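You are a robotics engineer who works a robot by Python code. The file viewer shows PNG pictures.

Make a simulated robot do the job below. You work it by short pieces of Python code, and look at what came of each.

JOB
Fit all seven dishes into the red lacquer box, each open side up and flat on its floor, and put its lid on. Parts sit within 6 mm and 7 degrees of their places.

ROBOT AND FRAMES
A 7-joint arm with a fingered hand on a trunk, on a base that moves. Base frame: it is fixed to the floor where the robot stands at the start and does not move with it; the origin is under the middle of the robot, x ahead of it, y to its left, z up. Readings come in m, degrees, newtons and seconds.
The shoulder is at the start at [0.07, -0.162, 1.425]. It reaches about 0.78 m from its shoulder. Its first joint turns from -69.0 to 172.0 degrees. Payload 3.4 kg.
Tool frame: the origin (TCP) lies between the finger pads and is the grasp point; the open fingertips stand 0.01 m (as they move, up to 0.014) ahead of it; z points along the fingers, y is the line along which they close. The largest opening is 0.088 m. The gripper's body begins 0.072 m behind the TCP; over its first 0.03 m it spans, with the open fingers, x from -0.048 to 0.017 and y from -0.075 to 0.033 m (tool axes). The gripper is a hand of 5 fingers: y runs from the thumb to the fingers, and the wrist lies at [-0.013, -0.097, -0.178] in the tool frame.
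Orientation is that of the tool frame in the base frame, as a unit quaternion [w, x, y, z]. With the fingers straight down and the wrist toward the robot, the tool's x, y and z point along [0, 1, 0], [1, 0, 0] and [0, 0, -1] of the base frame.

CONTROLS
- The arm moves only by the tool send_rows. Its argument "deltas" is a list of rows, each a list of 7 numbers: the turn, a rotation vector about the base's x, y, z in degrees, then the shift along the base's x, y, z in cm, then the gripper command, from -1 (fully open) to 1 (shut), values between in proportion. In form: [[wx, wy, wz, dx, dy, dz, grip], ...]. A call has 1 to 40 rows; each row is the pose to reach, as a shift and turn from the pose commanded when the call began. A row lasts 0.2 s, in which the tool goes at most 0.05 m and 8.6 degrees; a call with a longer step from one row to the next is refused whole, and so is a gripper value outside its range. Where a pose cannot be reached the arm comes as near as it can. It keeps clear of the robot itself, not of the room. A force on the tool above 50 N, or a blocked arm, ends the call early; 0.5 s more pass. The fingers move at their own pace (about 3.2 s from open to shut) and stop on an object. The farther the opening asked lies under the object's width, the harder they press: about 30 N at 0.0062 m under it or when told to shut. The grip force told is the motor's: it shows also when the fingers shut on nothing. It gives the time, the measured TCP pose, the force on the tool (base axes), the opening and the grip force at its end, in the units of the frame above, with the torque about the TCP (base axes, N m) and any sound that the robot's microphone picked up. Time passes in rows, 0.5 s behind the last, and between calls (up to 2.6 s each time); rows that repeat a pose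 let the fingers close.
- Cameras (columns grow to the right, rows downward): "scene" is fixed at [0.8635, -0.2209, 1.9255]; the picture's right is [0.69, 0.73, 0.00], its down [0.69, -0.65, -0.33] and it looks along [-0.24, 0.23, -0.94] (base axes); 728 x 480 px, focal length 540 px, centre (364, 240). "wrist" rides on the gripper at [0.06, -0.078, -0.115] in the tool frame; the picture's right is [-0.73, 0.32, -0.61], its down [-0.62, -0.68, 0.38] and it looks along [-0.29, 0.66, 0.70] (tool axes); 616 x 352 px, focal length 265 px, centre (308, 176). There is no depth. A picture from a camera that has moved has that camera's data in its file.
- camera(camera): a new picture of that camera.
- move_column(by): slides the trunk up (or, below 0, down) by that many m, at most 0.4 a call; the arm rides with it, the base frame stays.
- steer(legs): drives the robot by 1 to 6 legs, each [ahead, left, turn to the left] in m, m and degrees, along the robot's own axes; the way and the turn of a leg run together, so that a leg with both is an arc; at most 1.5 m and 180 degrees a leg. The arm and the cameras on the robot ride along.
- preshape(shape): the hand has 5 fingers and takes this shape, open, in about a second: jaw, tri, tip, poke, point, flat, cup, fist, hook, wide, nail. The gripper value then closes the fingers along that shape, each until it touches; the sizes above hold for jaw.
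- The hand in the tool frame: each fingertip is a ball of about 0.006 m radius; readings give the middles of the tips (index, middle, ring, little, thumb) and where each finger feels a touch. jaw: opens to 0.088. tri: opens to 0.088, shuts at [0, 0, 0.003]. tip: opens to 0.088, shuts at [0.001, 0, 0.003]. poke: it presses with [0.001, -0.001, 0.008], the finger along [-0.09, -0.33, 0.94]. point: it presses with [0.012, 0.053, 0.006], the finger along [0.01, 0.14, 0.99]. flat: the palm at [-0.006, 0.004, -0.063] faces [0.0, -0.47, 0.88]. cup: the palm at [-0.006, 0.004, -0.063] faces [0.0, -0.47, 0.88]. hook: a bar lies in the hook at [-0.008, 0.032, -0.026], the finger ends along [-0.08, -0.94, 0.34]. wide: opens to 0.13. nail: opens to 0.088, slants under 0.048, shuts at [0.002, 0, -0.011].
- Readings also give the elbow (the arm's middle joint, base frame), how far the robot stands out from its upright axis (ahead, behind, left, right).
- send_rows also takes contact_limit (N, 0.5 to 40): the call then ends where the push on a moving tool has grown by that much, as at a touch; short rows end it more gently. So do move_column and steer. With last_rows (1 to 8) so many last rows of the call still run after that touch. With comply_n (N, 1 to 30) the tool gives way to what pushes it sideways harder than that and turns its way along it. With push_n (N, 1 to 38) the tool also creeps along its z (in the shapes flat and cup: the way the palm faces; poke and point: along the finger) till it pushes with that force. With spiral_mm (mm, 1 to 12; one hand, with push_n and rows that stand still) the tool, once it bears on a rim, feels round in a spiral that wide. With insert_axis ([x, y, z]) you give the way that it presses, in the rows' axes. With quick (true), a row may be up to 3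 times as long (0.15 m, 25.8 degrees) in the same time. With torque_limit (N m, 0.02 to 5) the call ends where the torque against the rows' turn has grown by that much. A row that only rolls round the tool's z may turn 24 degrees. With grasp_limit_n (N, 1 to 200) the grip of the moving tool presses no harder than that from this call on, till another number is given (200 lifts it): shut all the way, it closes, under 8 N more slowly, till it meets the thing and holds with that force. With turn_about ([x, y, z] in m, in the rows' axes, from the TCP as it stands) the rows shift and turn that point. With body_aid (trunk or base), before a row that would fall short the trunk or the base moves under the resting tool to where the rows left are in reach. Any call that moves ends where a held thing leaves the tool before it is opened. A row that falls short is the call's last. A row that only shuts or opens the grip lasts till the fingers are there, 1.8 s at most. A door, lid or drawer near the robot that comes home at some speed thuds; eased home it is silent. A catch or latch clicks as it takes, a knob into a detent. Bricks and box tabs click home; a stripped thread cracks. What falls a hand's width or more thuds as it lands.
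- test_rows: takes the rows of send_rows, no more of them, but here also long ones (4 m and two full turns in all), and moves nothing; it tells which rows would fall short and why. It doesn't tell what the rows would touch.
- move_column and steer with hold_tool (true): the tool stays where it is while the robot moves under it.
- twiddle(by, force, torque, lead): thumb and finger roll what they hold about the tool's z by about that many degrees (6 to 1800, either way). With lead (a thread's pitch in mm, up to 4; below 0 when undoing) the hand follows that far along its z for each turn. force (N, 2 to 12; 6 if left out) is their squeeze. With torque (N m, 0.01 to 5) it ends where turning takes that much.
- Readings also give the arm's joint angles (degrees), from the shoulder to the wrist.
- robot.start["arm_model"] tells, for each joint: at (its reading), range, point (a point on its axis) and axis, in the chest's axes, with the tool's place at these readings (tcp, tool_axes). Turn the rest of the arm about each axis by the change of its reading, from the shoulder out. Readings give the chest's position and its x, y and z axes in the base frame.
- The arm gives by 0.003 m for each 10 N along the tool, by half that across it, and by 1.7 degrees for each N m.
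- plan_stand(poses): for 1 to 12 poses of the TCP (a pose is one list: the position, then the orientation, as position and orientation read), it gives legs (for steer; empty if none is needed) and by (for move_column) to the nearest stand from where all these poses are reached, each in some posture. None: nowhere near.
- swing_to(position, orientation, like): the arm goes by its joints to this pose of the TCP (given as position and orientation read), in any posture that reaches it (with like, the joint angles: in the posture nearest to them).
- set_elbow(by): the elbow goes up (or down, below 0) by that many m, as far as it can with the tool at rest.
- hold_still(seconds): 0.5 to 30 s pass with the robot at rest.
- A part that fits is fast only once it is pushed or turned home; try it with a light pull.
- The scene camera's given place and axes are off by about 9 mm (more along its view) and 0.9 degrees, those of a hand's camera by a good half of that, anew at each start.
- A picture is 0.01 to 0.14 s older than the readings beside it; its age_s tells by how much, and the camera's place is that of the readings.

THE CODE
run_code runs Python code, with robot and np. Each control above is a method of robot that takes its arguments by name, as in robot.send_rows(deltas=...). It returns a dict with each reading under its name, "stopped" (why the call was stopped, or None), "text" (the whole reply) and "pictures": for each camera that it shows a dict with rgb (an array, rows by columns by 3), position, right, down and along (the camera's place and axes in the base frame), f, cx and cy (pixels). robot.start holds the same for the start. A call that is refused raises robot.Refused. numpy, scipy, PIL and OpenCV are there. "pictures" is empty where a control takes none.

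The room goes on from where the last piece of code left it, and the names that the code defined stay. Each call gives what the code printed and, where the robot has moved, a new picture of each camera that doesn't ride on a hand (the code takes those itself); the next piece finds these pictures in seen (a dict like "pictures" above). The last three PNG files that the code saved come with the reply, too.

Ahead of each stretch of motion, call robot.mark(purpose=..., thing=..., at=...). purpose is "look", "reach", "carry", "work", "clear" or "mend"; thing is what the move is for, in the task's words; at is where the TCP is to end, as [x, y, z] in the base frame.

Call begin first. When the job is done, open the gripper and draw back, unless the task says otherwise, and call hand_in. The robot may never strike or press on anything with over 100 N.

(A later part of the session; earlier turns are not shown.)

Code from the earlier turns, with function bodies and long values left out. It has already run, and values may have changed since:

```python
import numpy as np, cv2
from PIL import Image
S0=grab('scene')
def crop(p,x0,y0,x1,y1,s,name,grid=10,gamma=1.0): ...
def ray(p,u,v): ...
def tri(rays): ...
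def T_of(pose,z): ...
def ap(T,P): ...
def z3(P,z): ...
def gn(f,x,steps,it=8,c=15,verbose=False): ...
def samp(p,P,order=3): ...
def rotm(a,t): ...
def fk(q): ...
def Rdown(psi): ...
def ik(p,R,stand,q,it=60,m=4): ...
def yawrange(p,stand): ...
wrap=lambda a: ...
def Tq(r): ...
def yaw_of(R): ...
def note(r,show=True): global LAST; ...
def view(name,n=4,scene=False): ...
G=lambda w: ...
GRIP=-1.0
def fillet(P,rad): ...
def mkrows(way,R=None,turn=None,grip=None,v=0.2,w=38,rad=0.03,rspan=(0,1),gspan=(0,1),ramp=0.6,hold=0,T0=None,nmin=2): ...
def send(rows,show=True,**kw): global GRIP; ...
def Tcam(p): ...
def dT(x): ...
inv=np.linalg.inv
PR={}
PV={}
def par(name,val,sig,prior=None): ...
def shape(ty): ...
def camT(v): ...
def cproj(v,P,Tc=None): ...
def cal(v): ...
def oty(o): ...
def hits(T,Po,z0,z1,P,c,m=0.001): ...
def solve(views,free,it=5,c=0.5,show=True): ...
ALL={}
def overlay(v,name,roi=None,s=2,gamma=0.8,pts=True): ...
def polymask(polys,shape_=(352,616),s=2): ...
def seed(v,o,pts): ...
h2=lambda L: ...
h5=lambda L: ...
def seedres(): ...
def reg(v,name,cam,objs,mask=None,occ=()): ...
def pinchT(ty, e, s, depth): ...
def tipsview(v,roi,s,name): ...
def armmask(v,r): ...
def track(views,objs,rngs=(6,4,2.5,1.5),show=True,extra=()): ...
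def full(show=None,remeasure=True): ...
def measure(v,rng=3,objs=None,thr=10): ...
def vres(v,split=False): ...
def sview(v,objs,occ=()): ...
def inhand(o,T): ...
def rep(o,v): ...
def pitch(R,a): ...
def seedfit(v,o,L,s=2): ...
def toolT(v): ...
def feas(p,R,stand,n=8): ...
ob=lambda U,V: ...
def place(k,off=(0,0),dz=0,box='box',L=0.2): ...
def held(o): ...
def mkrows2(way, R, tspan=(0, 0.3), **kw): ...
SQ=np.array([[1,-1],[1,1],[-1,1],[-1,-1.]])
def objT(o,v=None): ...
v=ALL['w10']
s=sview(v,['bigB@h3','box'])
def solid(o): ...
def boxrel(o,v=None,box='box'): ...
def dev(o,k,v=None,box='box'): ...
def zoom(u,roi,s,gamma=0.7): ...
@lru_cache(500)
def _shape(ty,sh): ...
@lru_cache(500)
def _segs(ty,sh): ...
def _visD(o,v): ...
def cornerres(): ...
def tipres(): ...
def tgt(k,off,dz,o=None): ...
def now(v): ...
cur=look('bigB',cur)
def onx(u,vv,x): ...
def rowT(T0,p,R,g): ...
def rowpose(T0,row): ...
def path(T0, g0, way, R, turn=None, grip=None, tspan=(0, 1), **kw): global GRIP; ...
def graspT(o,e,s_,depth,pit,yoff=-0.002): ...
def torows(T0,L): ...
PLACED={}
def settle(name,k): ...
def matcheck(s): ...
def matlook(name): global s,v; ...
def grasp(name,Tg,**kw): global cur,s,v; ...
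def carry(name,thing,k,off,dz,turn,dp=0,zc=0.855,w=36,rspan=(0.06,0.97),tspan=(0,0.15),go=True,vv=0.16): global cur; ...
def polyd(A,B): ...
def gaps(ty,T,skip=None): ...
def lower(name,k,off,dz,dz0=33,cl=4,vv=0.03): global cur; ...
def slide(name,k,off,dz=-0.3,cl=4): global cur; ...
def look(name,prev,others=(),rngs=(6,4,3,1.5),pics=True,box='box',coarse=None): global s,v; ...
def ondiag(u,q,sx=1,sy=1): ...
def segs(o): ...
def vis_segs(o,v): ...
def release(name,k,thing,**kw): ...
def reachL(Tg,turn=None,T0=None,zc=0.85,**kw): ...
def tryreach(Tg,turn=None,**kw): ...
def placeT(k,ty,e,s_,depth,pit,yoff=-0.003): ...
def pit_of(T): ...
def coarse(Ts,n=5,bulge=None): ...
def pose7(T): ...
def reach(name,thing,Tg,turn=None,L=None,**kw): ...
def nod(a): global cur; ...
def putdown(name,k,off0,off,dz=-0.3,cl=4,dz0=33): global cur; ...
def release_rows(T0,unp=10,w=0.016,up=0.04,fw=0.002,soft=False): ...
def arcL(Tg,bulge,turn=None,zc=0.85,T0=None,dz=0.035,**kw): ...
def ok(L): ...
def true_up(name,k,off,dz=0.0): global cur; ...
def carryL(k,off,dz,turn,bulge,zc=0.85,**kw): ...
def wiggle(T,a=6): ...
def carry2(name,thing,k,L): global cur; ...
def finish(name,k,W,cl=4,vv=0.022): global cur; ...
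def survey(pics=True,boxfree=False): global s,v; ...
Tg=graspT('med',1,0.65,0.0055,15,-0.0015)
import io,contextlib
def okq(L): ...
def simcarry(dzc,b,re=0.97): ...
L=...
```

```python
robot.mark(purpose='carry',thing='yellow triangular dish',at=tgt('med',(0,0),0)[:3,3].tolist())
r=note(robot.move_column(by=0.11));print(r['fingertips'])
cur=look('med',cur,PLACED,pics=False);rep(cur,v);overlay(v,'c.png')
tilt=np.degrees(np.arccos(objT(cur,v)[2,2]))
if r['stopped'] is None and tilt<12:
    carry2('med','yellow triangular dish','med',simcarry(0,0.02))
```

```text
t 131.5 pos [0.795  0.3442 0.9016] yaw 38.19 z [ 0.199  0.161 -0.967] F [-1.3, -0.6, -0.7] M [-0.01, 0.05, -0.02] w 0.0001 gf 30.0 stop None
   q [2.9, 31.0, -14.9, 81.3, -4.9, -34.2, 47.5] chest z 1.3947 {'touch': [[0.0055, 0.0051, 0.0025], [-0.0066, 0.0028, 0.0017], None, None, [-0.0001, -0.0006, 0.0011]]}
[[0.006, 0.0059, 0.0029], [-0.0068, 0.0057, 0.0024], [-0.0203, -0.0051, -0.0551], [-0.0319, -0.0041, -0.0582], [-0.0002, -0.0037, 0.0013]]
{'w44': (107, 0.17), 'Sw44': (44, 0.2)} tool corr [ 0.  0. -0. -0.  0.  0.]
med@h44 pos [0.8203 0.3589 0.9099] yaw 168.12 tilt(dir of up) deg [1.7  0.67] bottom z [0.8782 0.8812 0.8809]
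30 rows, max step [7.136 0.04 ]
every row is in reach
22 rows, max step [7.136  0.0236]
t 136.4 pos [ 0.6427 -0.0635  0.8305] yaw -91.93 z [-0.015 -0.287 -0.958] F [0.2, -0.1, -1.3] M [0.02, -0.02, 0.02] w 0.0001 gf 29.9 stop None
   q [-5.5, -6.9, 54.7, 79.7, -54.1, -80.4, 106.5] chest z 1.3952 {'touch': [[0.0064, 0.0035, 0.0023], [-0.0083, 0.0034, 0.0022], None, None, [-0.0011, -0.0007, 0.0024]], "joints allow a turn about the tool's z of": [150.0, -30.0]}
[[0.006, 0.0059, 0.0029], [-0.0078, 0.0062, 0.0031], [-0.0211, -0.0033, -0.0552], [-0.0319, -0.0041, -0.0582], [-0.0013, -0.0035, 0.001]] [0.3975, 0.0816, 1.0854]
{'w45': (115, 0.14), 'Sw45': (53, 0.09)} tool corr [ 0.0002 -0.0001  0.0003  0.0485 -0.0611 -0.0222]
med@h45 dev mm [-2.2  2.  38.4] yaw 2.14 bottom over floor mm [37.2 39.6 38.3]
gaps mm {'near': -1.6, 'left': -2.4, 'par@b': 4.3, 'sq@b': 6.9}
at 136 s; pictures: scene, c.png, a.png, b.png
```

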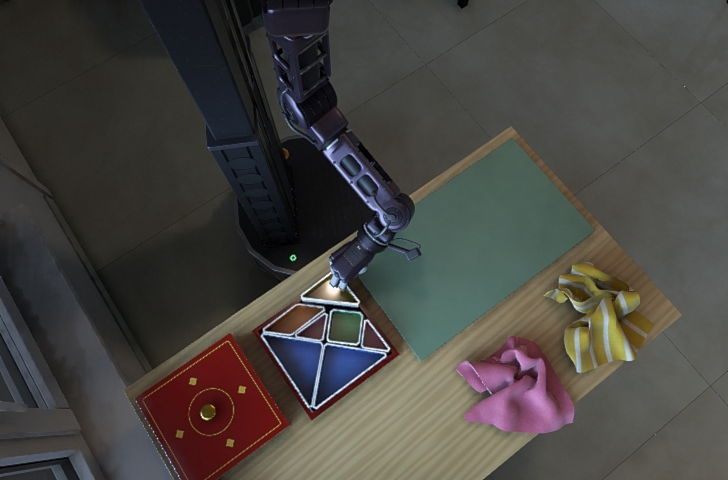

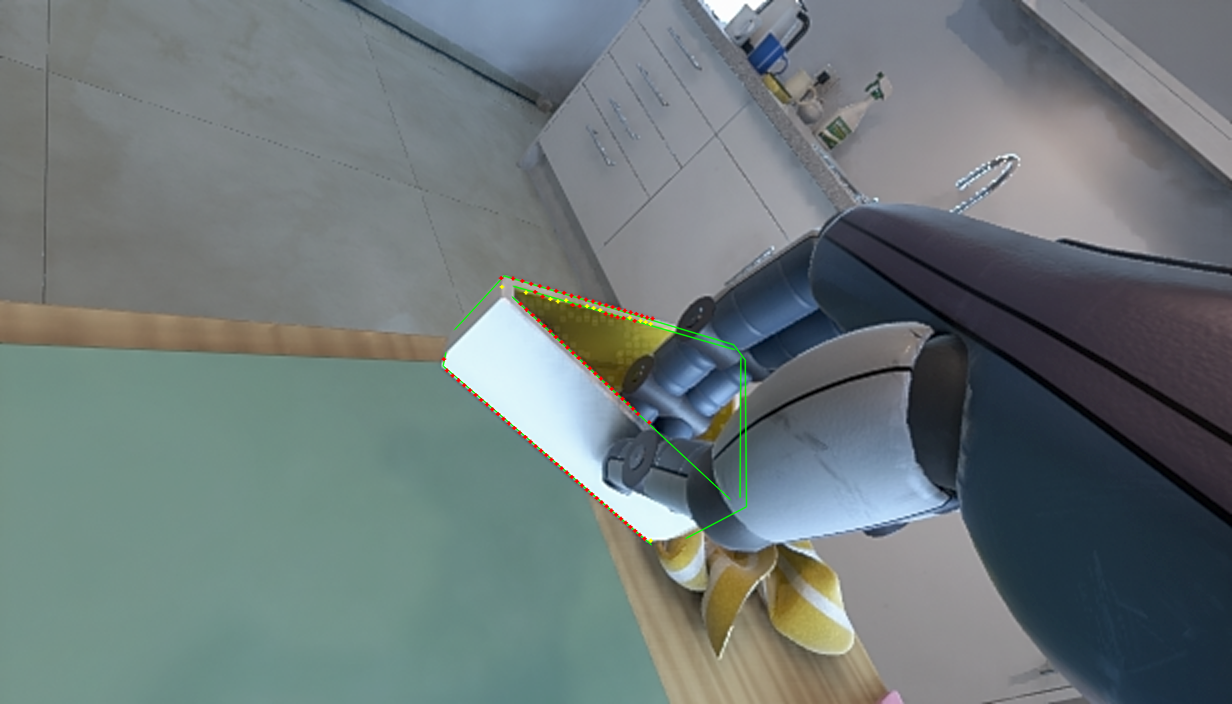

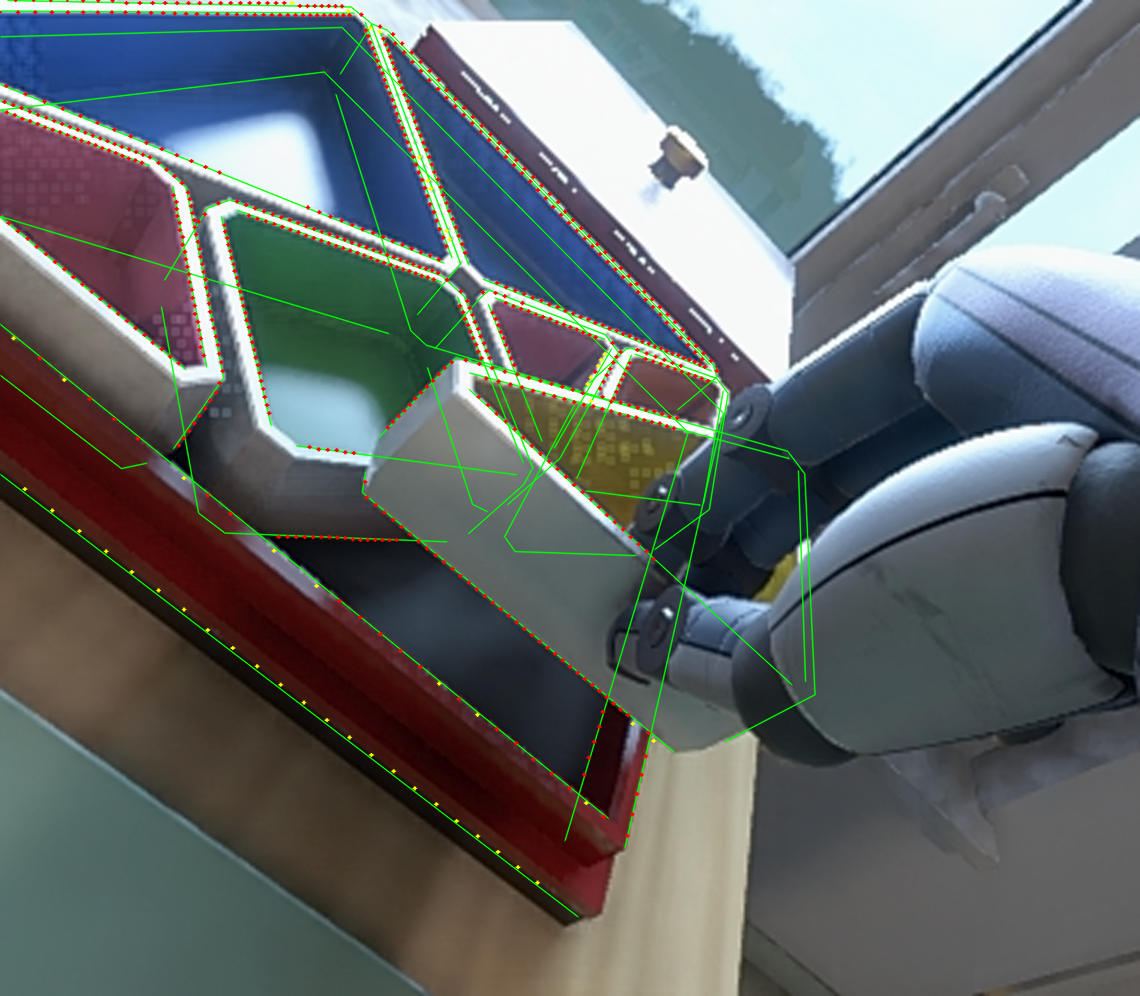

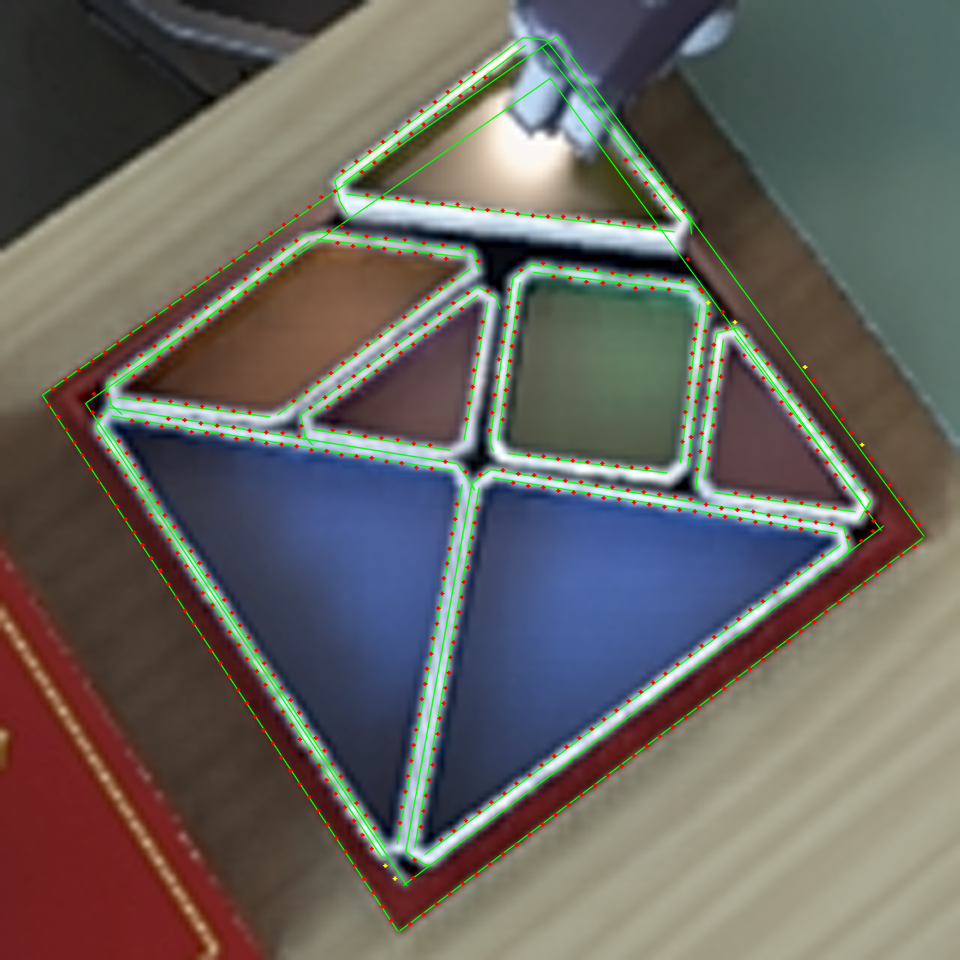

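```python
t=okq([(tgt('med',(-1.2,1.2),33),GRIP),(tgt('med',(-1.2,1.2),19),GRIP),(tgt('med',(0,0),1),GRIP)]);print(t)
if t.startswith('every'):
    lower('med','med',(-1.2,1.2),19.5,dz0=33,vv=0.02)
    print(ap(inv(objT('box'))@now(v),v['tips'][[0,1,4]])-[0,0,PV['boxd'][2]],ap(inv(held(cur)),v['tips'][[0,1,4]]))
```

```text
every row is in reach
gaps mm {'near': 0.4, 'left': 0.4, 'par@b': 3.8, 'sq@b': 3.5}
t 138.3 pos [ 0.645  -0.0648  0.8101] yaw -94.10 z [-0.043 -0.293 -0.955] F [0.3, 0.4, -1.0] M [0.06, -0.03, -0.01] w 0.0001 gf 29.8 stop None
   q [-3.9, -3.4, 53.9, 71.4, -53.7, -80.8, 111.3] chest z 1.3948 {'touch': [[0.0067, 0.0022, 0.0024], [-0.0076, 0.0029, 0.0019], None, None, [-0.0005, -0.0016, 0.0027]], "joints allow a turn about the tool's z of": [130.0, -40.0]}
[[0.006, 0.0059, 0.0029], [-0.0078, 0.0062, 0.0031], [-0.0211, -0.0033, -0.0552], [-0.0319, -0.0041, -0.0582], [-0.0008, -0.0035, 0.0024]]
{'w46': (117, 0.12), 'Sw46': (52, 0.08)} tool corr [ 0.      0.0013  0.0001 -0.0041 -0.0881  0.161 ]
med@h46 dev mm [-1.3  0.1 19.8] yaw 0.07 bottom over floor mm [20.1 19.6 19.7]
gaps mm {'near': 0.2, 'left': 1.4, 'par@b': 3.1, 'sq@b': 3.0}
[[-0.0589  0.0922  0.0248]
 [-0.0727  0.0912  0.025 ]
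 [-0.0662  0.101   0.0227]] [[ 0.0243  0.0115 -0.0086]
 [ 0.0139  0.0205 -0.0085]
 [ 0.0255  0.0228 -0.0107]]
at 138 s; pictures: scene, a.png, b.png
```

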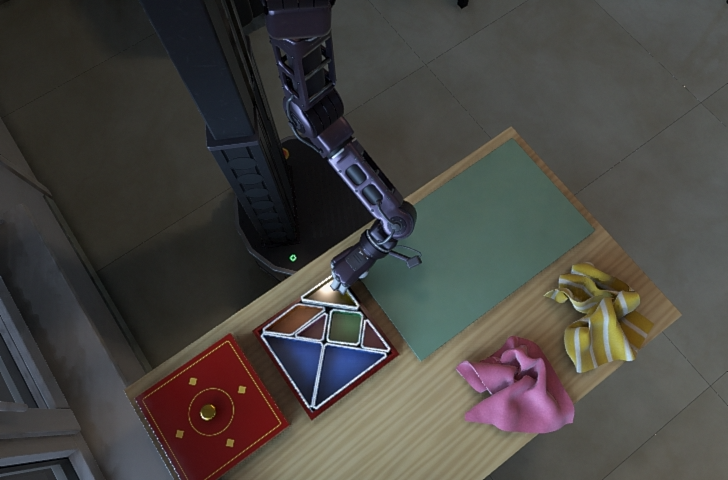

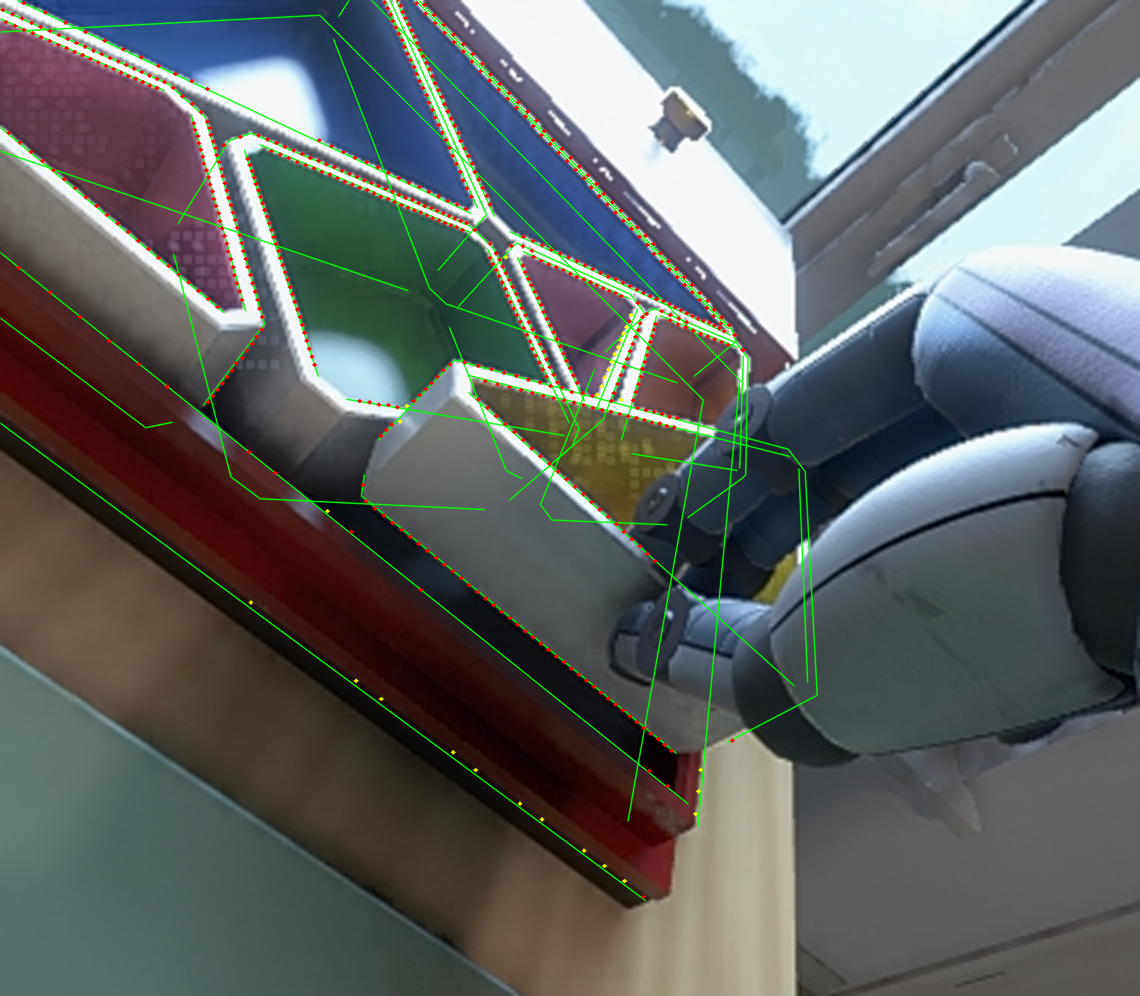

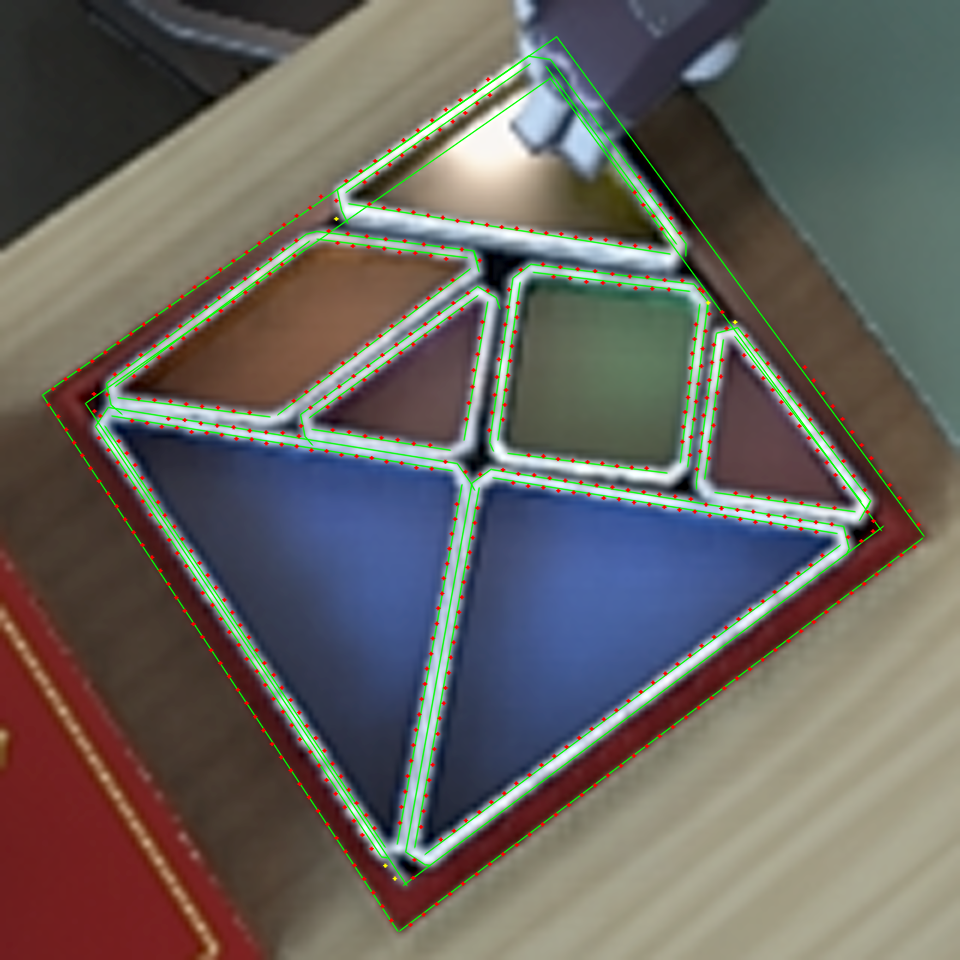

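```python
finish('med','med',[(0.1,-0.1,16),(0.1,-0.1,5)],cl=3,vv=0.018)
print(ap(inv(objT('box'))@now(v),v['tips'][[0,1,4]])-[0,0,PV['boxd'][2]])
print(robot.test_rows(deltas=release_rows(now(v),unp=0,w=0.016,fw=0.0,soft=True,up=0.035))['text'].split('\n')[0])
```

```text
gaps mm {'near': 1.7, 'left': 1.7, 'par@b': 1.9, 'sq@b': 1.7}
every row is in reach
t 139.9 pos [ 0.6466 -0.0668  0.7976] yaw -94.10 z [-0.043 -0.289 -0.956] F [-0.4, -0.5, -0.6] M [0.03, 0.01, -0.02] w 0.0001 gf 30.1 stop None
   q [-2.8, -1.9, 54.3, 66.0, -54.0, -78.5, 113.9] chest z 1.3946 {'touch': [[0.0055, 0.003, 0.0025], [-0.0085, 0.002, 0.0018], None, None, [-0.0014, -0.0008, 0.003]], "joints allow a turn about the tool's z of": [110.0, -50.0]}
[[0.006, 0.0059, 0.0029], [-0.0071, 0.0052, 0.0034], [-0.0211, -0.0033, -0.0552], [-0.0319, -0.0041, -0.0582], [-0.0011, -0.0045, 0.0023]]
{'w47': (70, 0.13), 'Sw47': (48, 0.12)} tool corr [-0.0007  0.0011 -0.0002  0.0756 -0.0252  0.1551]
med@h47 dev mm [ 1.1 -0.8  6.4] yaw 1.13 bottom over floor mm [7.6 5.6 6.1]
gaps mm {'near': 2.1, 'left': 1.3, 'par@b': 0.5, 'sq@b': 1.7}
[[-0.0568  0.0914  0.0116]
 [-0.07    0.0913  0.0111]
 [-0.0645  0.1012  0.0092]]
every row is in reach
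at 140 s; pictures: scene, a.png, b.png
```

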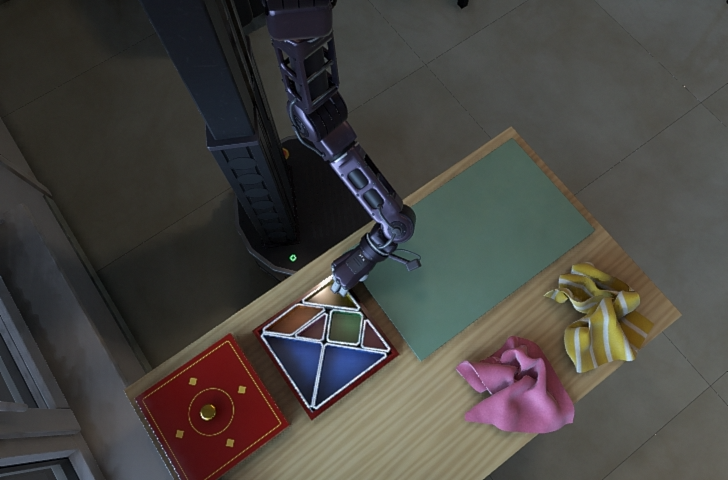

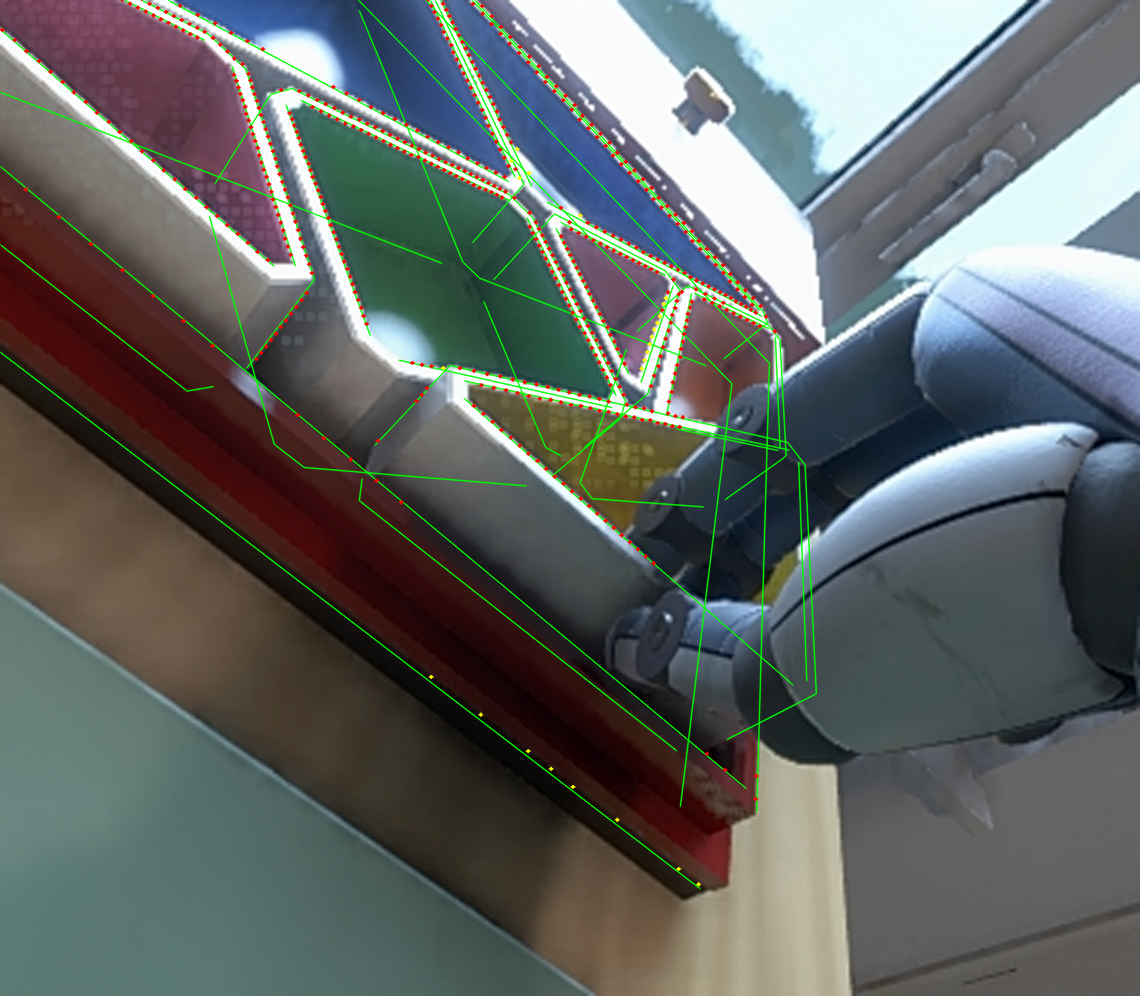

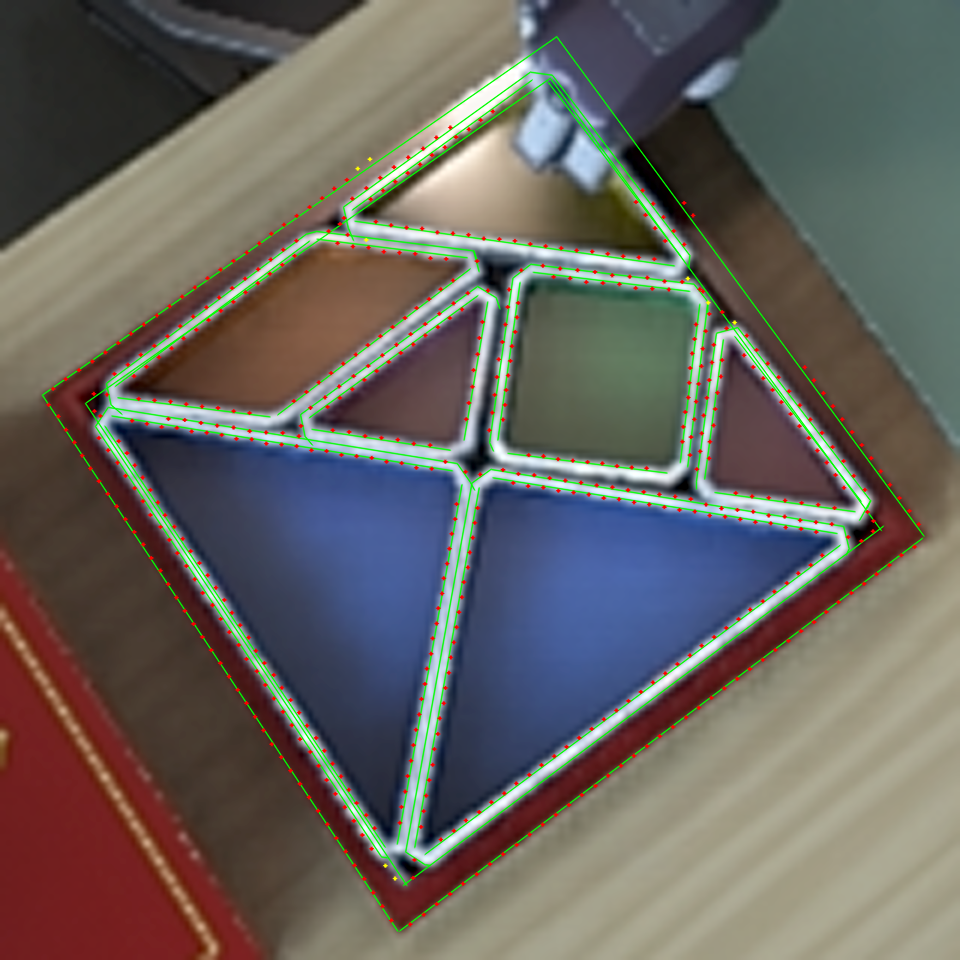

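```python
release('med','med','yellow triangular dish',unp=0,w=0.016,fw=0.0,soft=True,up=0.035)
def flatcheck(views):
    for o in list(PLACED):
        n=o.split('@')[0]+'@hchk';inhand(n,inv(toolT(views[0]))@objT(o));PR[n][1][:]=[0.003]*3+[3]*3
        us=[dict(u,objs=[n if x==o else x for x in u['objs']]) for u in views]
        for rng in(3,1.5):
            for u in us:measure(u,rng if u['cam']=='w' else 1.2)
            solve(us,[n],c=max(0.5,rng-1.5),it=3,show=False)
        T=objT(n,views[0]);print(o,'rim corners over nominal mm',((ap(T,z3(shape(oty(o))[1][::2],0))[:,2]-objT(o)[2,3])*1000).round(1));del PV[n]
flatcheck([v,s])
```

```text
t 142.2 pos [ 0.6471 -0.066   0.8318] yaw -94.09 z [-0.045 -0.291 -0.956] F [0.7, 0.1, -0.9] M [0.03, -0.01, -0.01] w 0.0192 gf 0.0 stop None
   q [-2.3, -6.5, 58.9, 78.4, -56.6, -80.7, 104.6] chest z 1.3949 {"joints allow a turn about the tool's z of": [140.0, -30.0]}
box moved [-0.1127  0.0564 -0.0405]
tool corr [ 0.0002  0.0006  0.0001  0.0552 -0.0368 -0.0072] {'w48': (915, 0.14), 'Sw48': (628, 0.12)}
bigB@b dev mm [ 2.3 -1.4  0. ] yaw 0.02 bottom over floor mm [0. 0. 0.]
bigA@b dev mm [ 1.5 -2.4  0. ] yaw -0.04 bottom over floor mm [0. 0. 0.]
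s1@b dev mm [ 1.6 -3.4  0. ] yaw 0.65 bottom over floor mm [0. 0. 0.]
s2@b dev mm [4.8 0.7 0. ] yaw 1.05 bottom over floor mm [0. 0. 0.]
par@b dev mm [ 1.7 -0.9  0. ] yaw 1.57 bottom over floor mm [0. 0. 0. 0.]
sq@b dev mm [1.6 1.  0. ] yaw 2.13 bottom over floor mm [0. 0. 0. 0.]
med@b dev mm [-0.3 -0.   0. ] yaw 0.27 bottom over floor mm [0. 0. 0.]
bigB@b rim corners over nominal mm [0.2 0.1 0.3]
bigA@b rim corners over nominal mm [-0.4  0.1 -0.3]
s1@b rim corners over nominal mm [0.6 0.  0.1]
s2@b rim corners over nominal mm [ 0.3 -0.3 -0. ]
par@b rim corners over nominal mm [-0.6 -0.2  0.2 -0.2]
sq@b rim corners over nominal mm [-0.1 -0.   0.  -0. ]
med@b rim corners over nominal mm [-0.4 -0.2 -0.4]
at 142 s; pictures: scene, a.png, b.png
```

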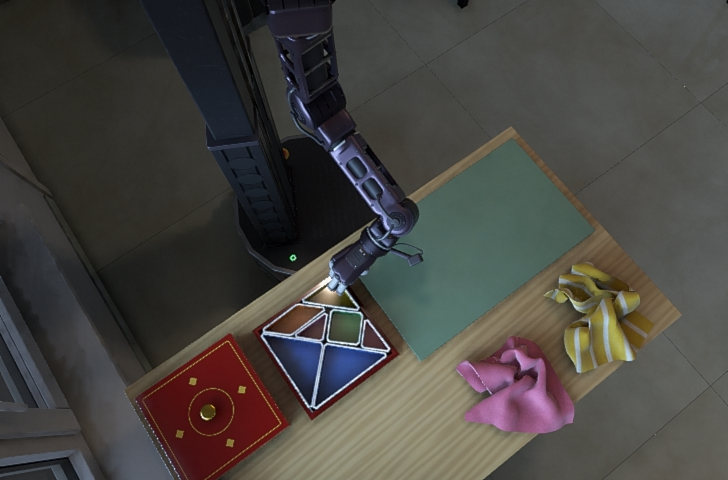

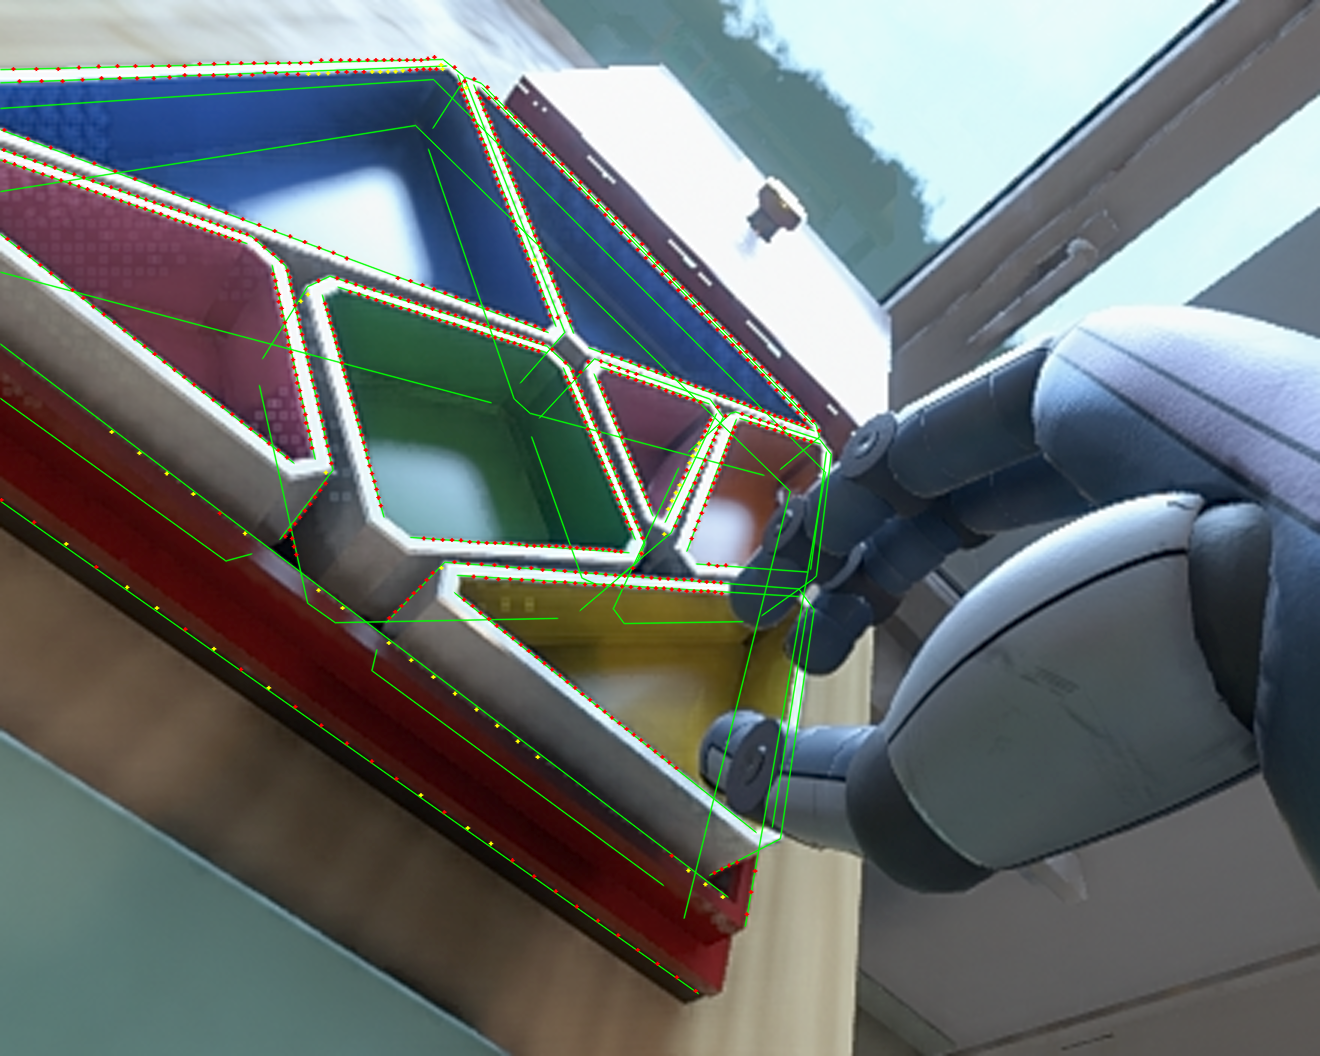

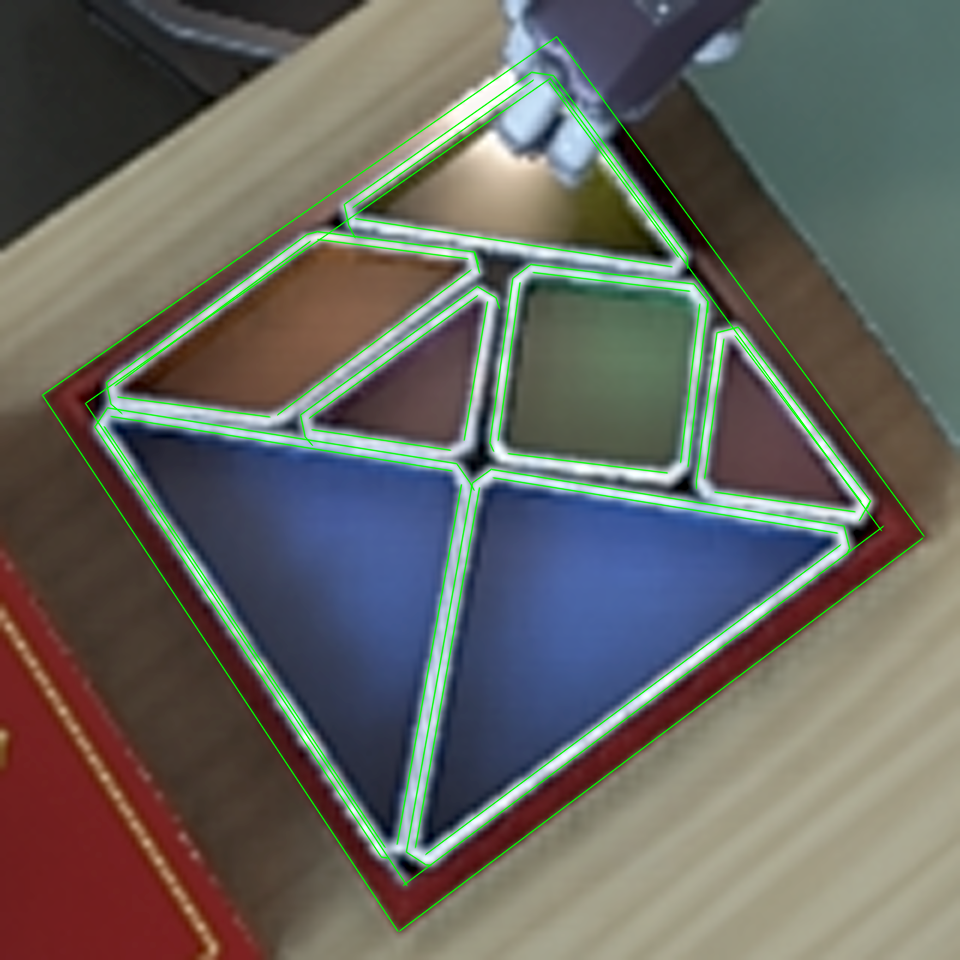

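```python
crop(ALL['w47'],310,30,360,80,14,'a.png',grid=5,gamma=1.3)
A=np.array(Image.open('a.png'));crop(ALL['w48'],295,45,345,95,14,'a.png',grid=5,gamma=1.3)
Image.fromarray(np.hstack([A,np.array(Image.open('a.png'))])).save('a.png')
sc=lambda X,Y:(120+X/5,260+Y/5);cS=cal(S0)
print('far-left top',tri([ray(cS,*sc(845,822)),ray(cal(ALL['w48']),60+523/3,77/3),ray(cal(ALL['w36']),60+756/3,258/3),ray(cal(ALL['w13']),60+757/3,380/3)]))
print('near-left top',tri([ray(cS,*sc(553,366)),ray(cal(ALL['w11']),380+727/8,240+688/8)]))
print('near-right top',tri([ray(cS,*sc(73,693)),ray(cal(ALL['w11']),380+760/8,240+348/8)]))
crop(s,125,325,300,480,7,'b.png',gamma=0.7)
print(np.abs(s['f32']-S0['f32'])[340:470,150:270].mean())
```

```text
far-left top (array([ 0.7702, -0.3329,  0.798 ]), [np.float64(0.00036634104325530635), np.float64(0.0012982048684320115), np.float64(0.0006989274282187846), np.float64(0.000531294507534334)])
near-left top (array([ 0.5512, -0.3037,  0.7975]), [np.float64(0.0005836170192800404), np.float64(0.000583617019280213)])
near-right top (array([ 0.5222, -0.5246,  0.7985]), [np.float64(0.0003543237815804628), np.float64(0.00035432378158040795)])
0.8913408119658118
at 142 s; pictures: a.png, b.png
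```

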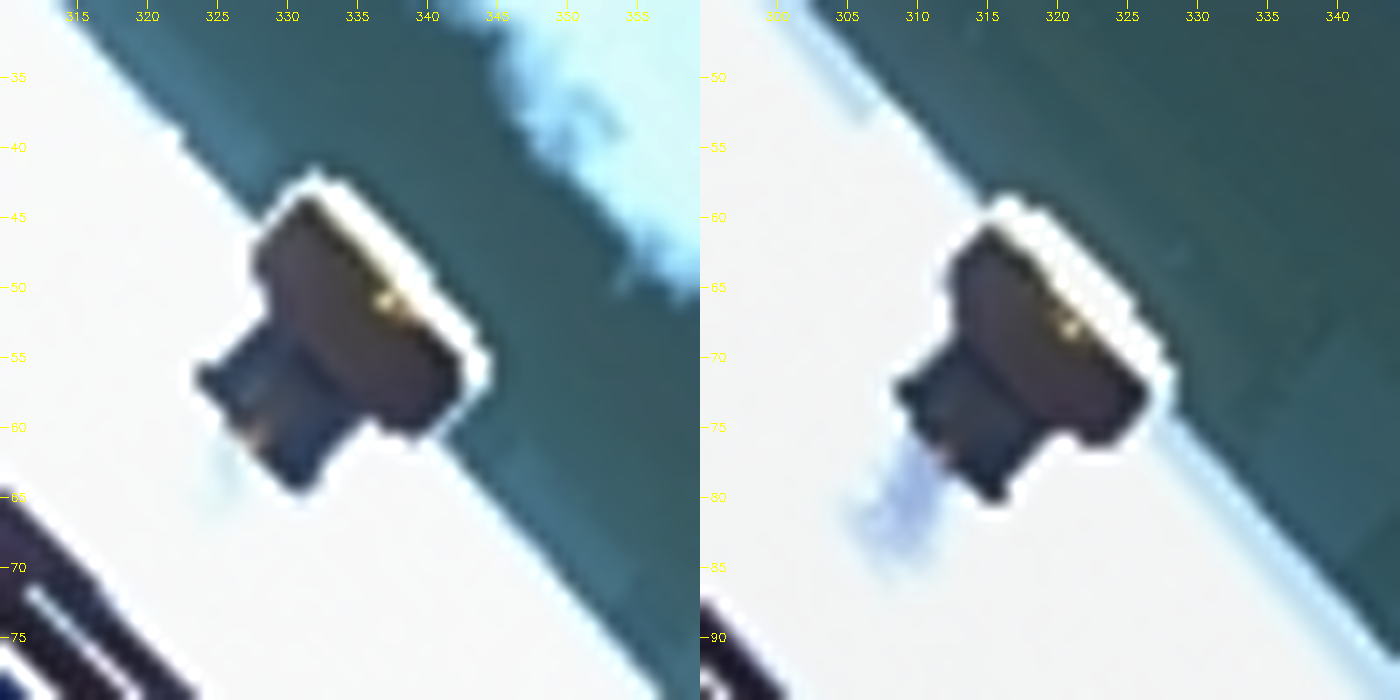

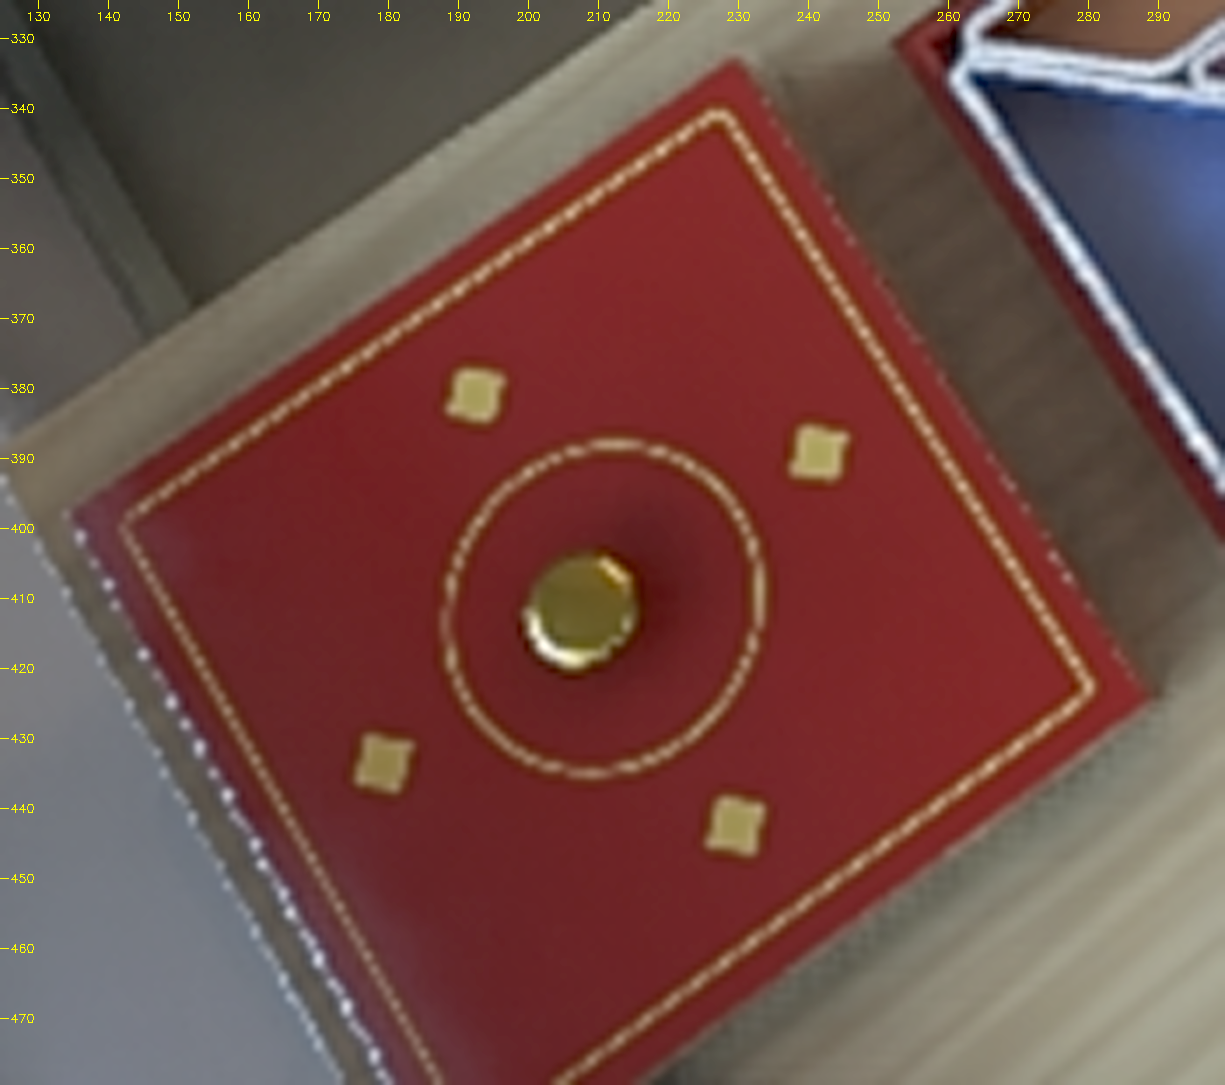

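```python
par('lidd',[0.111,0.1003,0.0012,0.0715,0.0105,0.036],[0.002,0.002,0.0005,0.002,0.002,0.002])
par('lid',[0.6462,-0.4288,-7.5,0.798],[0.01,0.01,3,0.001])
_o2,_s2,_v2,_so2=objT,segs,vis_segs,solid
def objT(o,v=None):
    if o.startswith('lid') and '@h' not in o:return T_of(PV[o][:3],PV[o][3])
    return _o2(o,v)
def segs(o):
    if not o.startswith('lid'):return _s2(o)
    w_,f,lw,dc,dd,H=PV['lidd'];S={};DI=np.array([[1,0],[0,1],[-1,0],[0,-1.]])
    for i in range(4):
        e=SQ[[i,(i+1)%4]]
        S['go',i]=z3(e*(f+lw),0);S['gi',i]=z3(e[::-1]*(f-lw),0);S['t',i]=z3(e*w_,0);S['bt',i]=z3(e*w_,-H)
        for j in range(4):S['d',4*i+j]=z3(DI[i]*dc+DI[[j,(j+1)%4]]*dd,0)
    return S
def vis_segs(o,v):
    if not o.startswith('lid'):return _v2(o,v)
    c=ap(inv(objT(o,v)),camT(v)[None,:3,3])[0];out=[(('d',i),0,'g') for i in range(16)]
    for i in range(4):
        out+=[(('go',i),0,'g'),(('gi',i),0,'g'),(('bt' if c[:2]@(SQ[i]+SQ[(i+1)%4])/2>PV['lidd'][0] else 't',i),2,'r')]
    return out
def solid(o):
    if not o.startswith('lid'):return _so2(o)
    return [(SQ*PV['lidd'][0],-PV['lidd'][5],0)]
_m2=measure
def measure(v,rng=3,objs=None,thr=10):
    _m2(v,rng,objs,thr);Tc=camT(v)
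    for o,key,f,pts in v['M']:
        if key[0] in('go','gi'):
            S=segs(o);a,b=cproj(v,ap(objT(o,v),S['gi' if key[0]=='go' else 'go',key[1]]),Tc);a0,b0=cproj(v,ap(objT(o,v),S[key]),Tc)
            e0=(b0-a0)/np.linalg.norm(b0-a0);q=a0+np.outer((pts-a0)@e0,e0);e=(b-a)/np.linalg.norm(b-a);f[:,1]=np.exp(-np.abs((q-a)@[e[1],-e[0]])/0.9)
SL=reg(dict(S0),'SL','s',['lid'])
track([SL],['lid','lidd'],(6,4,2.5,1.5));overlay(SL,'b.png',(125,325,300,480),6)
cL=PV['lid'][:2]
def knobpt(u,q):
    o,d=ray(cal(u),*q);n=np.r_[cL-o[:2],0];n/=np.linalg.norm(n);P=o+d*((np.r_[cL,0]-o)@n)/(d@n);return round(float(np.cross(n,P-np.r_[cL,0])[2])*1000,1),round(float(P[2]-PV['lid'][3])*1000,1)
print([knobpt(ALL['w47'],(310+X/14,30+Y/14)) for X,Y in[(315,175),(492,360),(285,192),(485,385),(250,245),(430,440),(268,315),(368,420),(195,378),(303,495)]])
```

```text
lid [ 0.6463 -0.4291 -7.4276  0.7979] +- [0.0002 0.0002 0.0866 0.001 ]
lidd [0.1097 0.0999 0.0005 0.0714 0.0089 0.035 ] +- [0.0002 0.0001 0.0001 0.0002 0.0002 0.0019]
{'SL': (445, 0.06)}
[(14.5, 23.5), (-13.5, 25.0), (15.6, 20.0), (-14.9, 22.8), (14.5, 13.5), (-14.8, 14.4), (7.8, 10.0), (-8.3, 10.8), (8.9, -0.5), (-9.0, -0.1)]
at 142 s; pictures: b.png
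```

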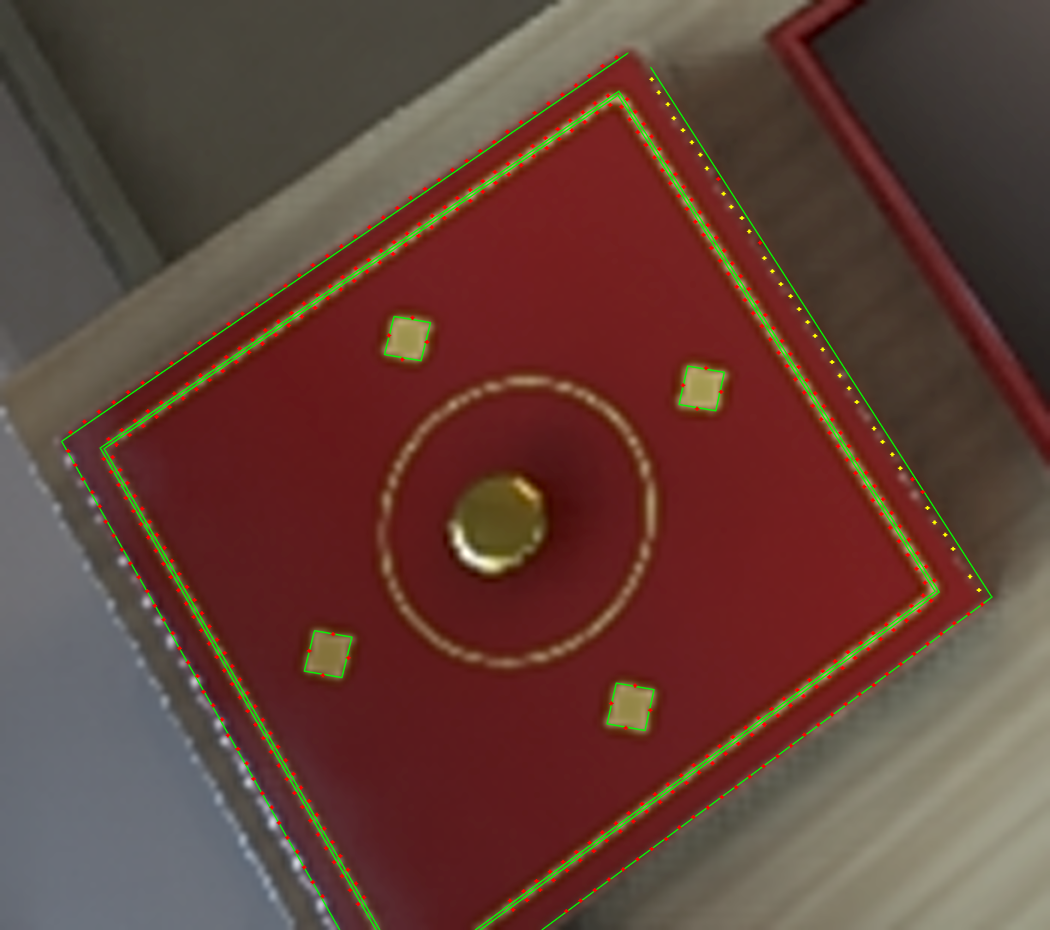

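```python
def TT(p,psi,pit=0):
    T=np.eye(4);T[:3,:3]=pitch(Rdown(psi),pit);T[:3,3]=p;return T
zg=PV['lid'][3]+0.020
Tm=TT([0.646,-0.36,0.858],-60,0);T0=now(v)
L1=path(T0,GRIP,[[0.647,-0.10,0.852],Tm[:3,3]],Tm[:3,:3],grip=G(0.052),v=0.17,w=35,ramp=0.5)
print(okq(L1))
for dc in(0.06,0.09,0.12,0.15):
    W=[[0.646,-0.36,0.858],[*cL,0.85],[*cL,zg],[*cL,zg+0.06],[0.67,-0.3,zg+0.06],[*PV['box'][:2],zg+0.06],[*PV['box'][:2],zg+0.01]]
    print(dc,okq(L1+[(TT(np.array(p)+[0,0,dc],-60),GRIP) for p in W]),feas([*cL,zg],Rdown(-60),(0.2464,0.1183,55.1,1.395-dc),3))
```

```text
every row is in reach
0.06 would fall short: row 15 (row 15: the arm is stretched; short by 0.009 m and 0.0 degrees; another posture of the arm reaches the l None
0.09 every row is in reach ('good', array([-50.,  29.,  63.,  36.,  53., -26.,  28.]))
0.12 every row is in reach ('good', array([-51.,  24.,  75.,  48.,  42., -35.,  30.]))
0.15 every row is in reach ('good', array([-51.,  21.,  83.,  57.,  38., -44.,  28.]))
at 142 s; pictures: scene
```

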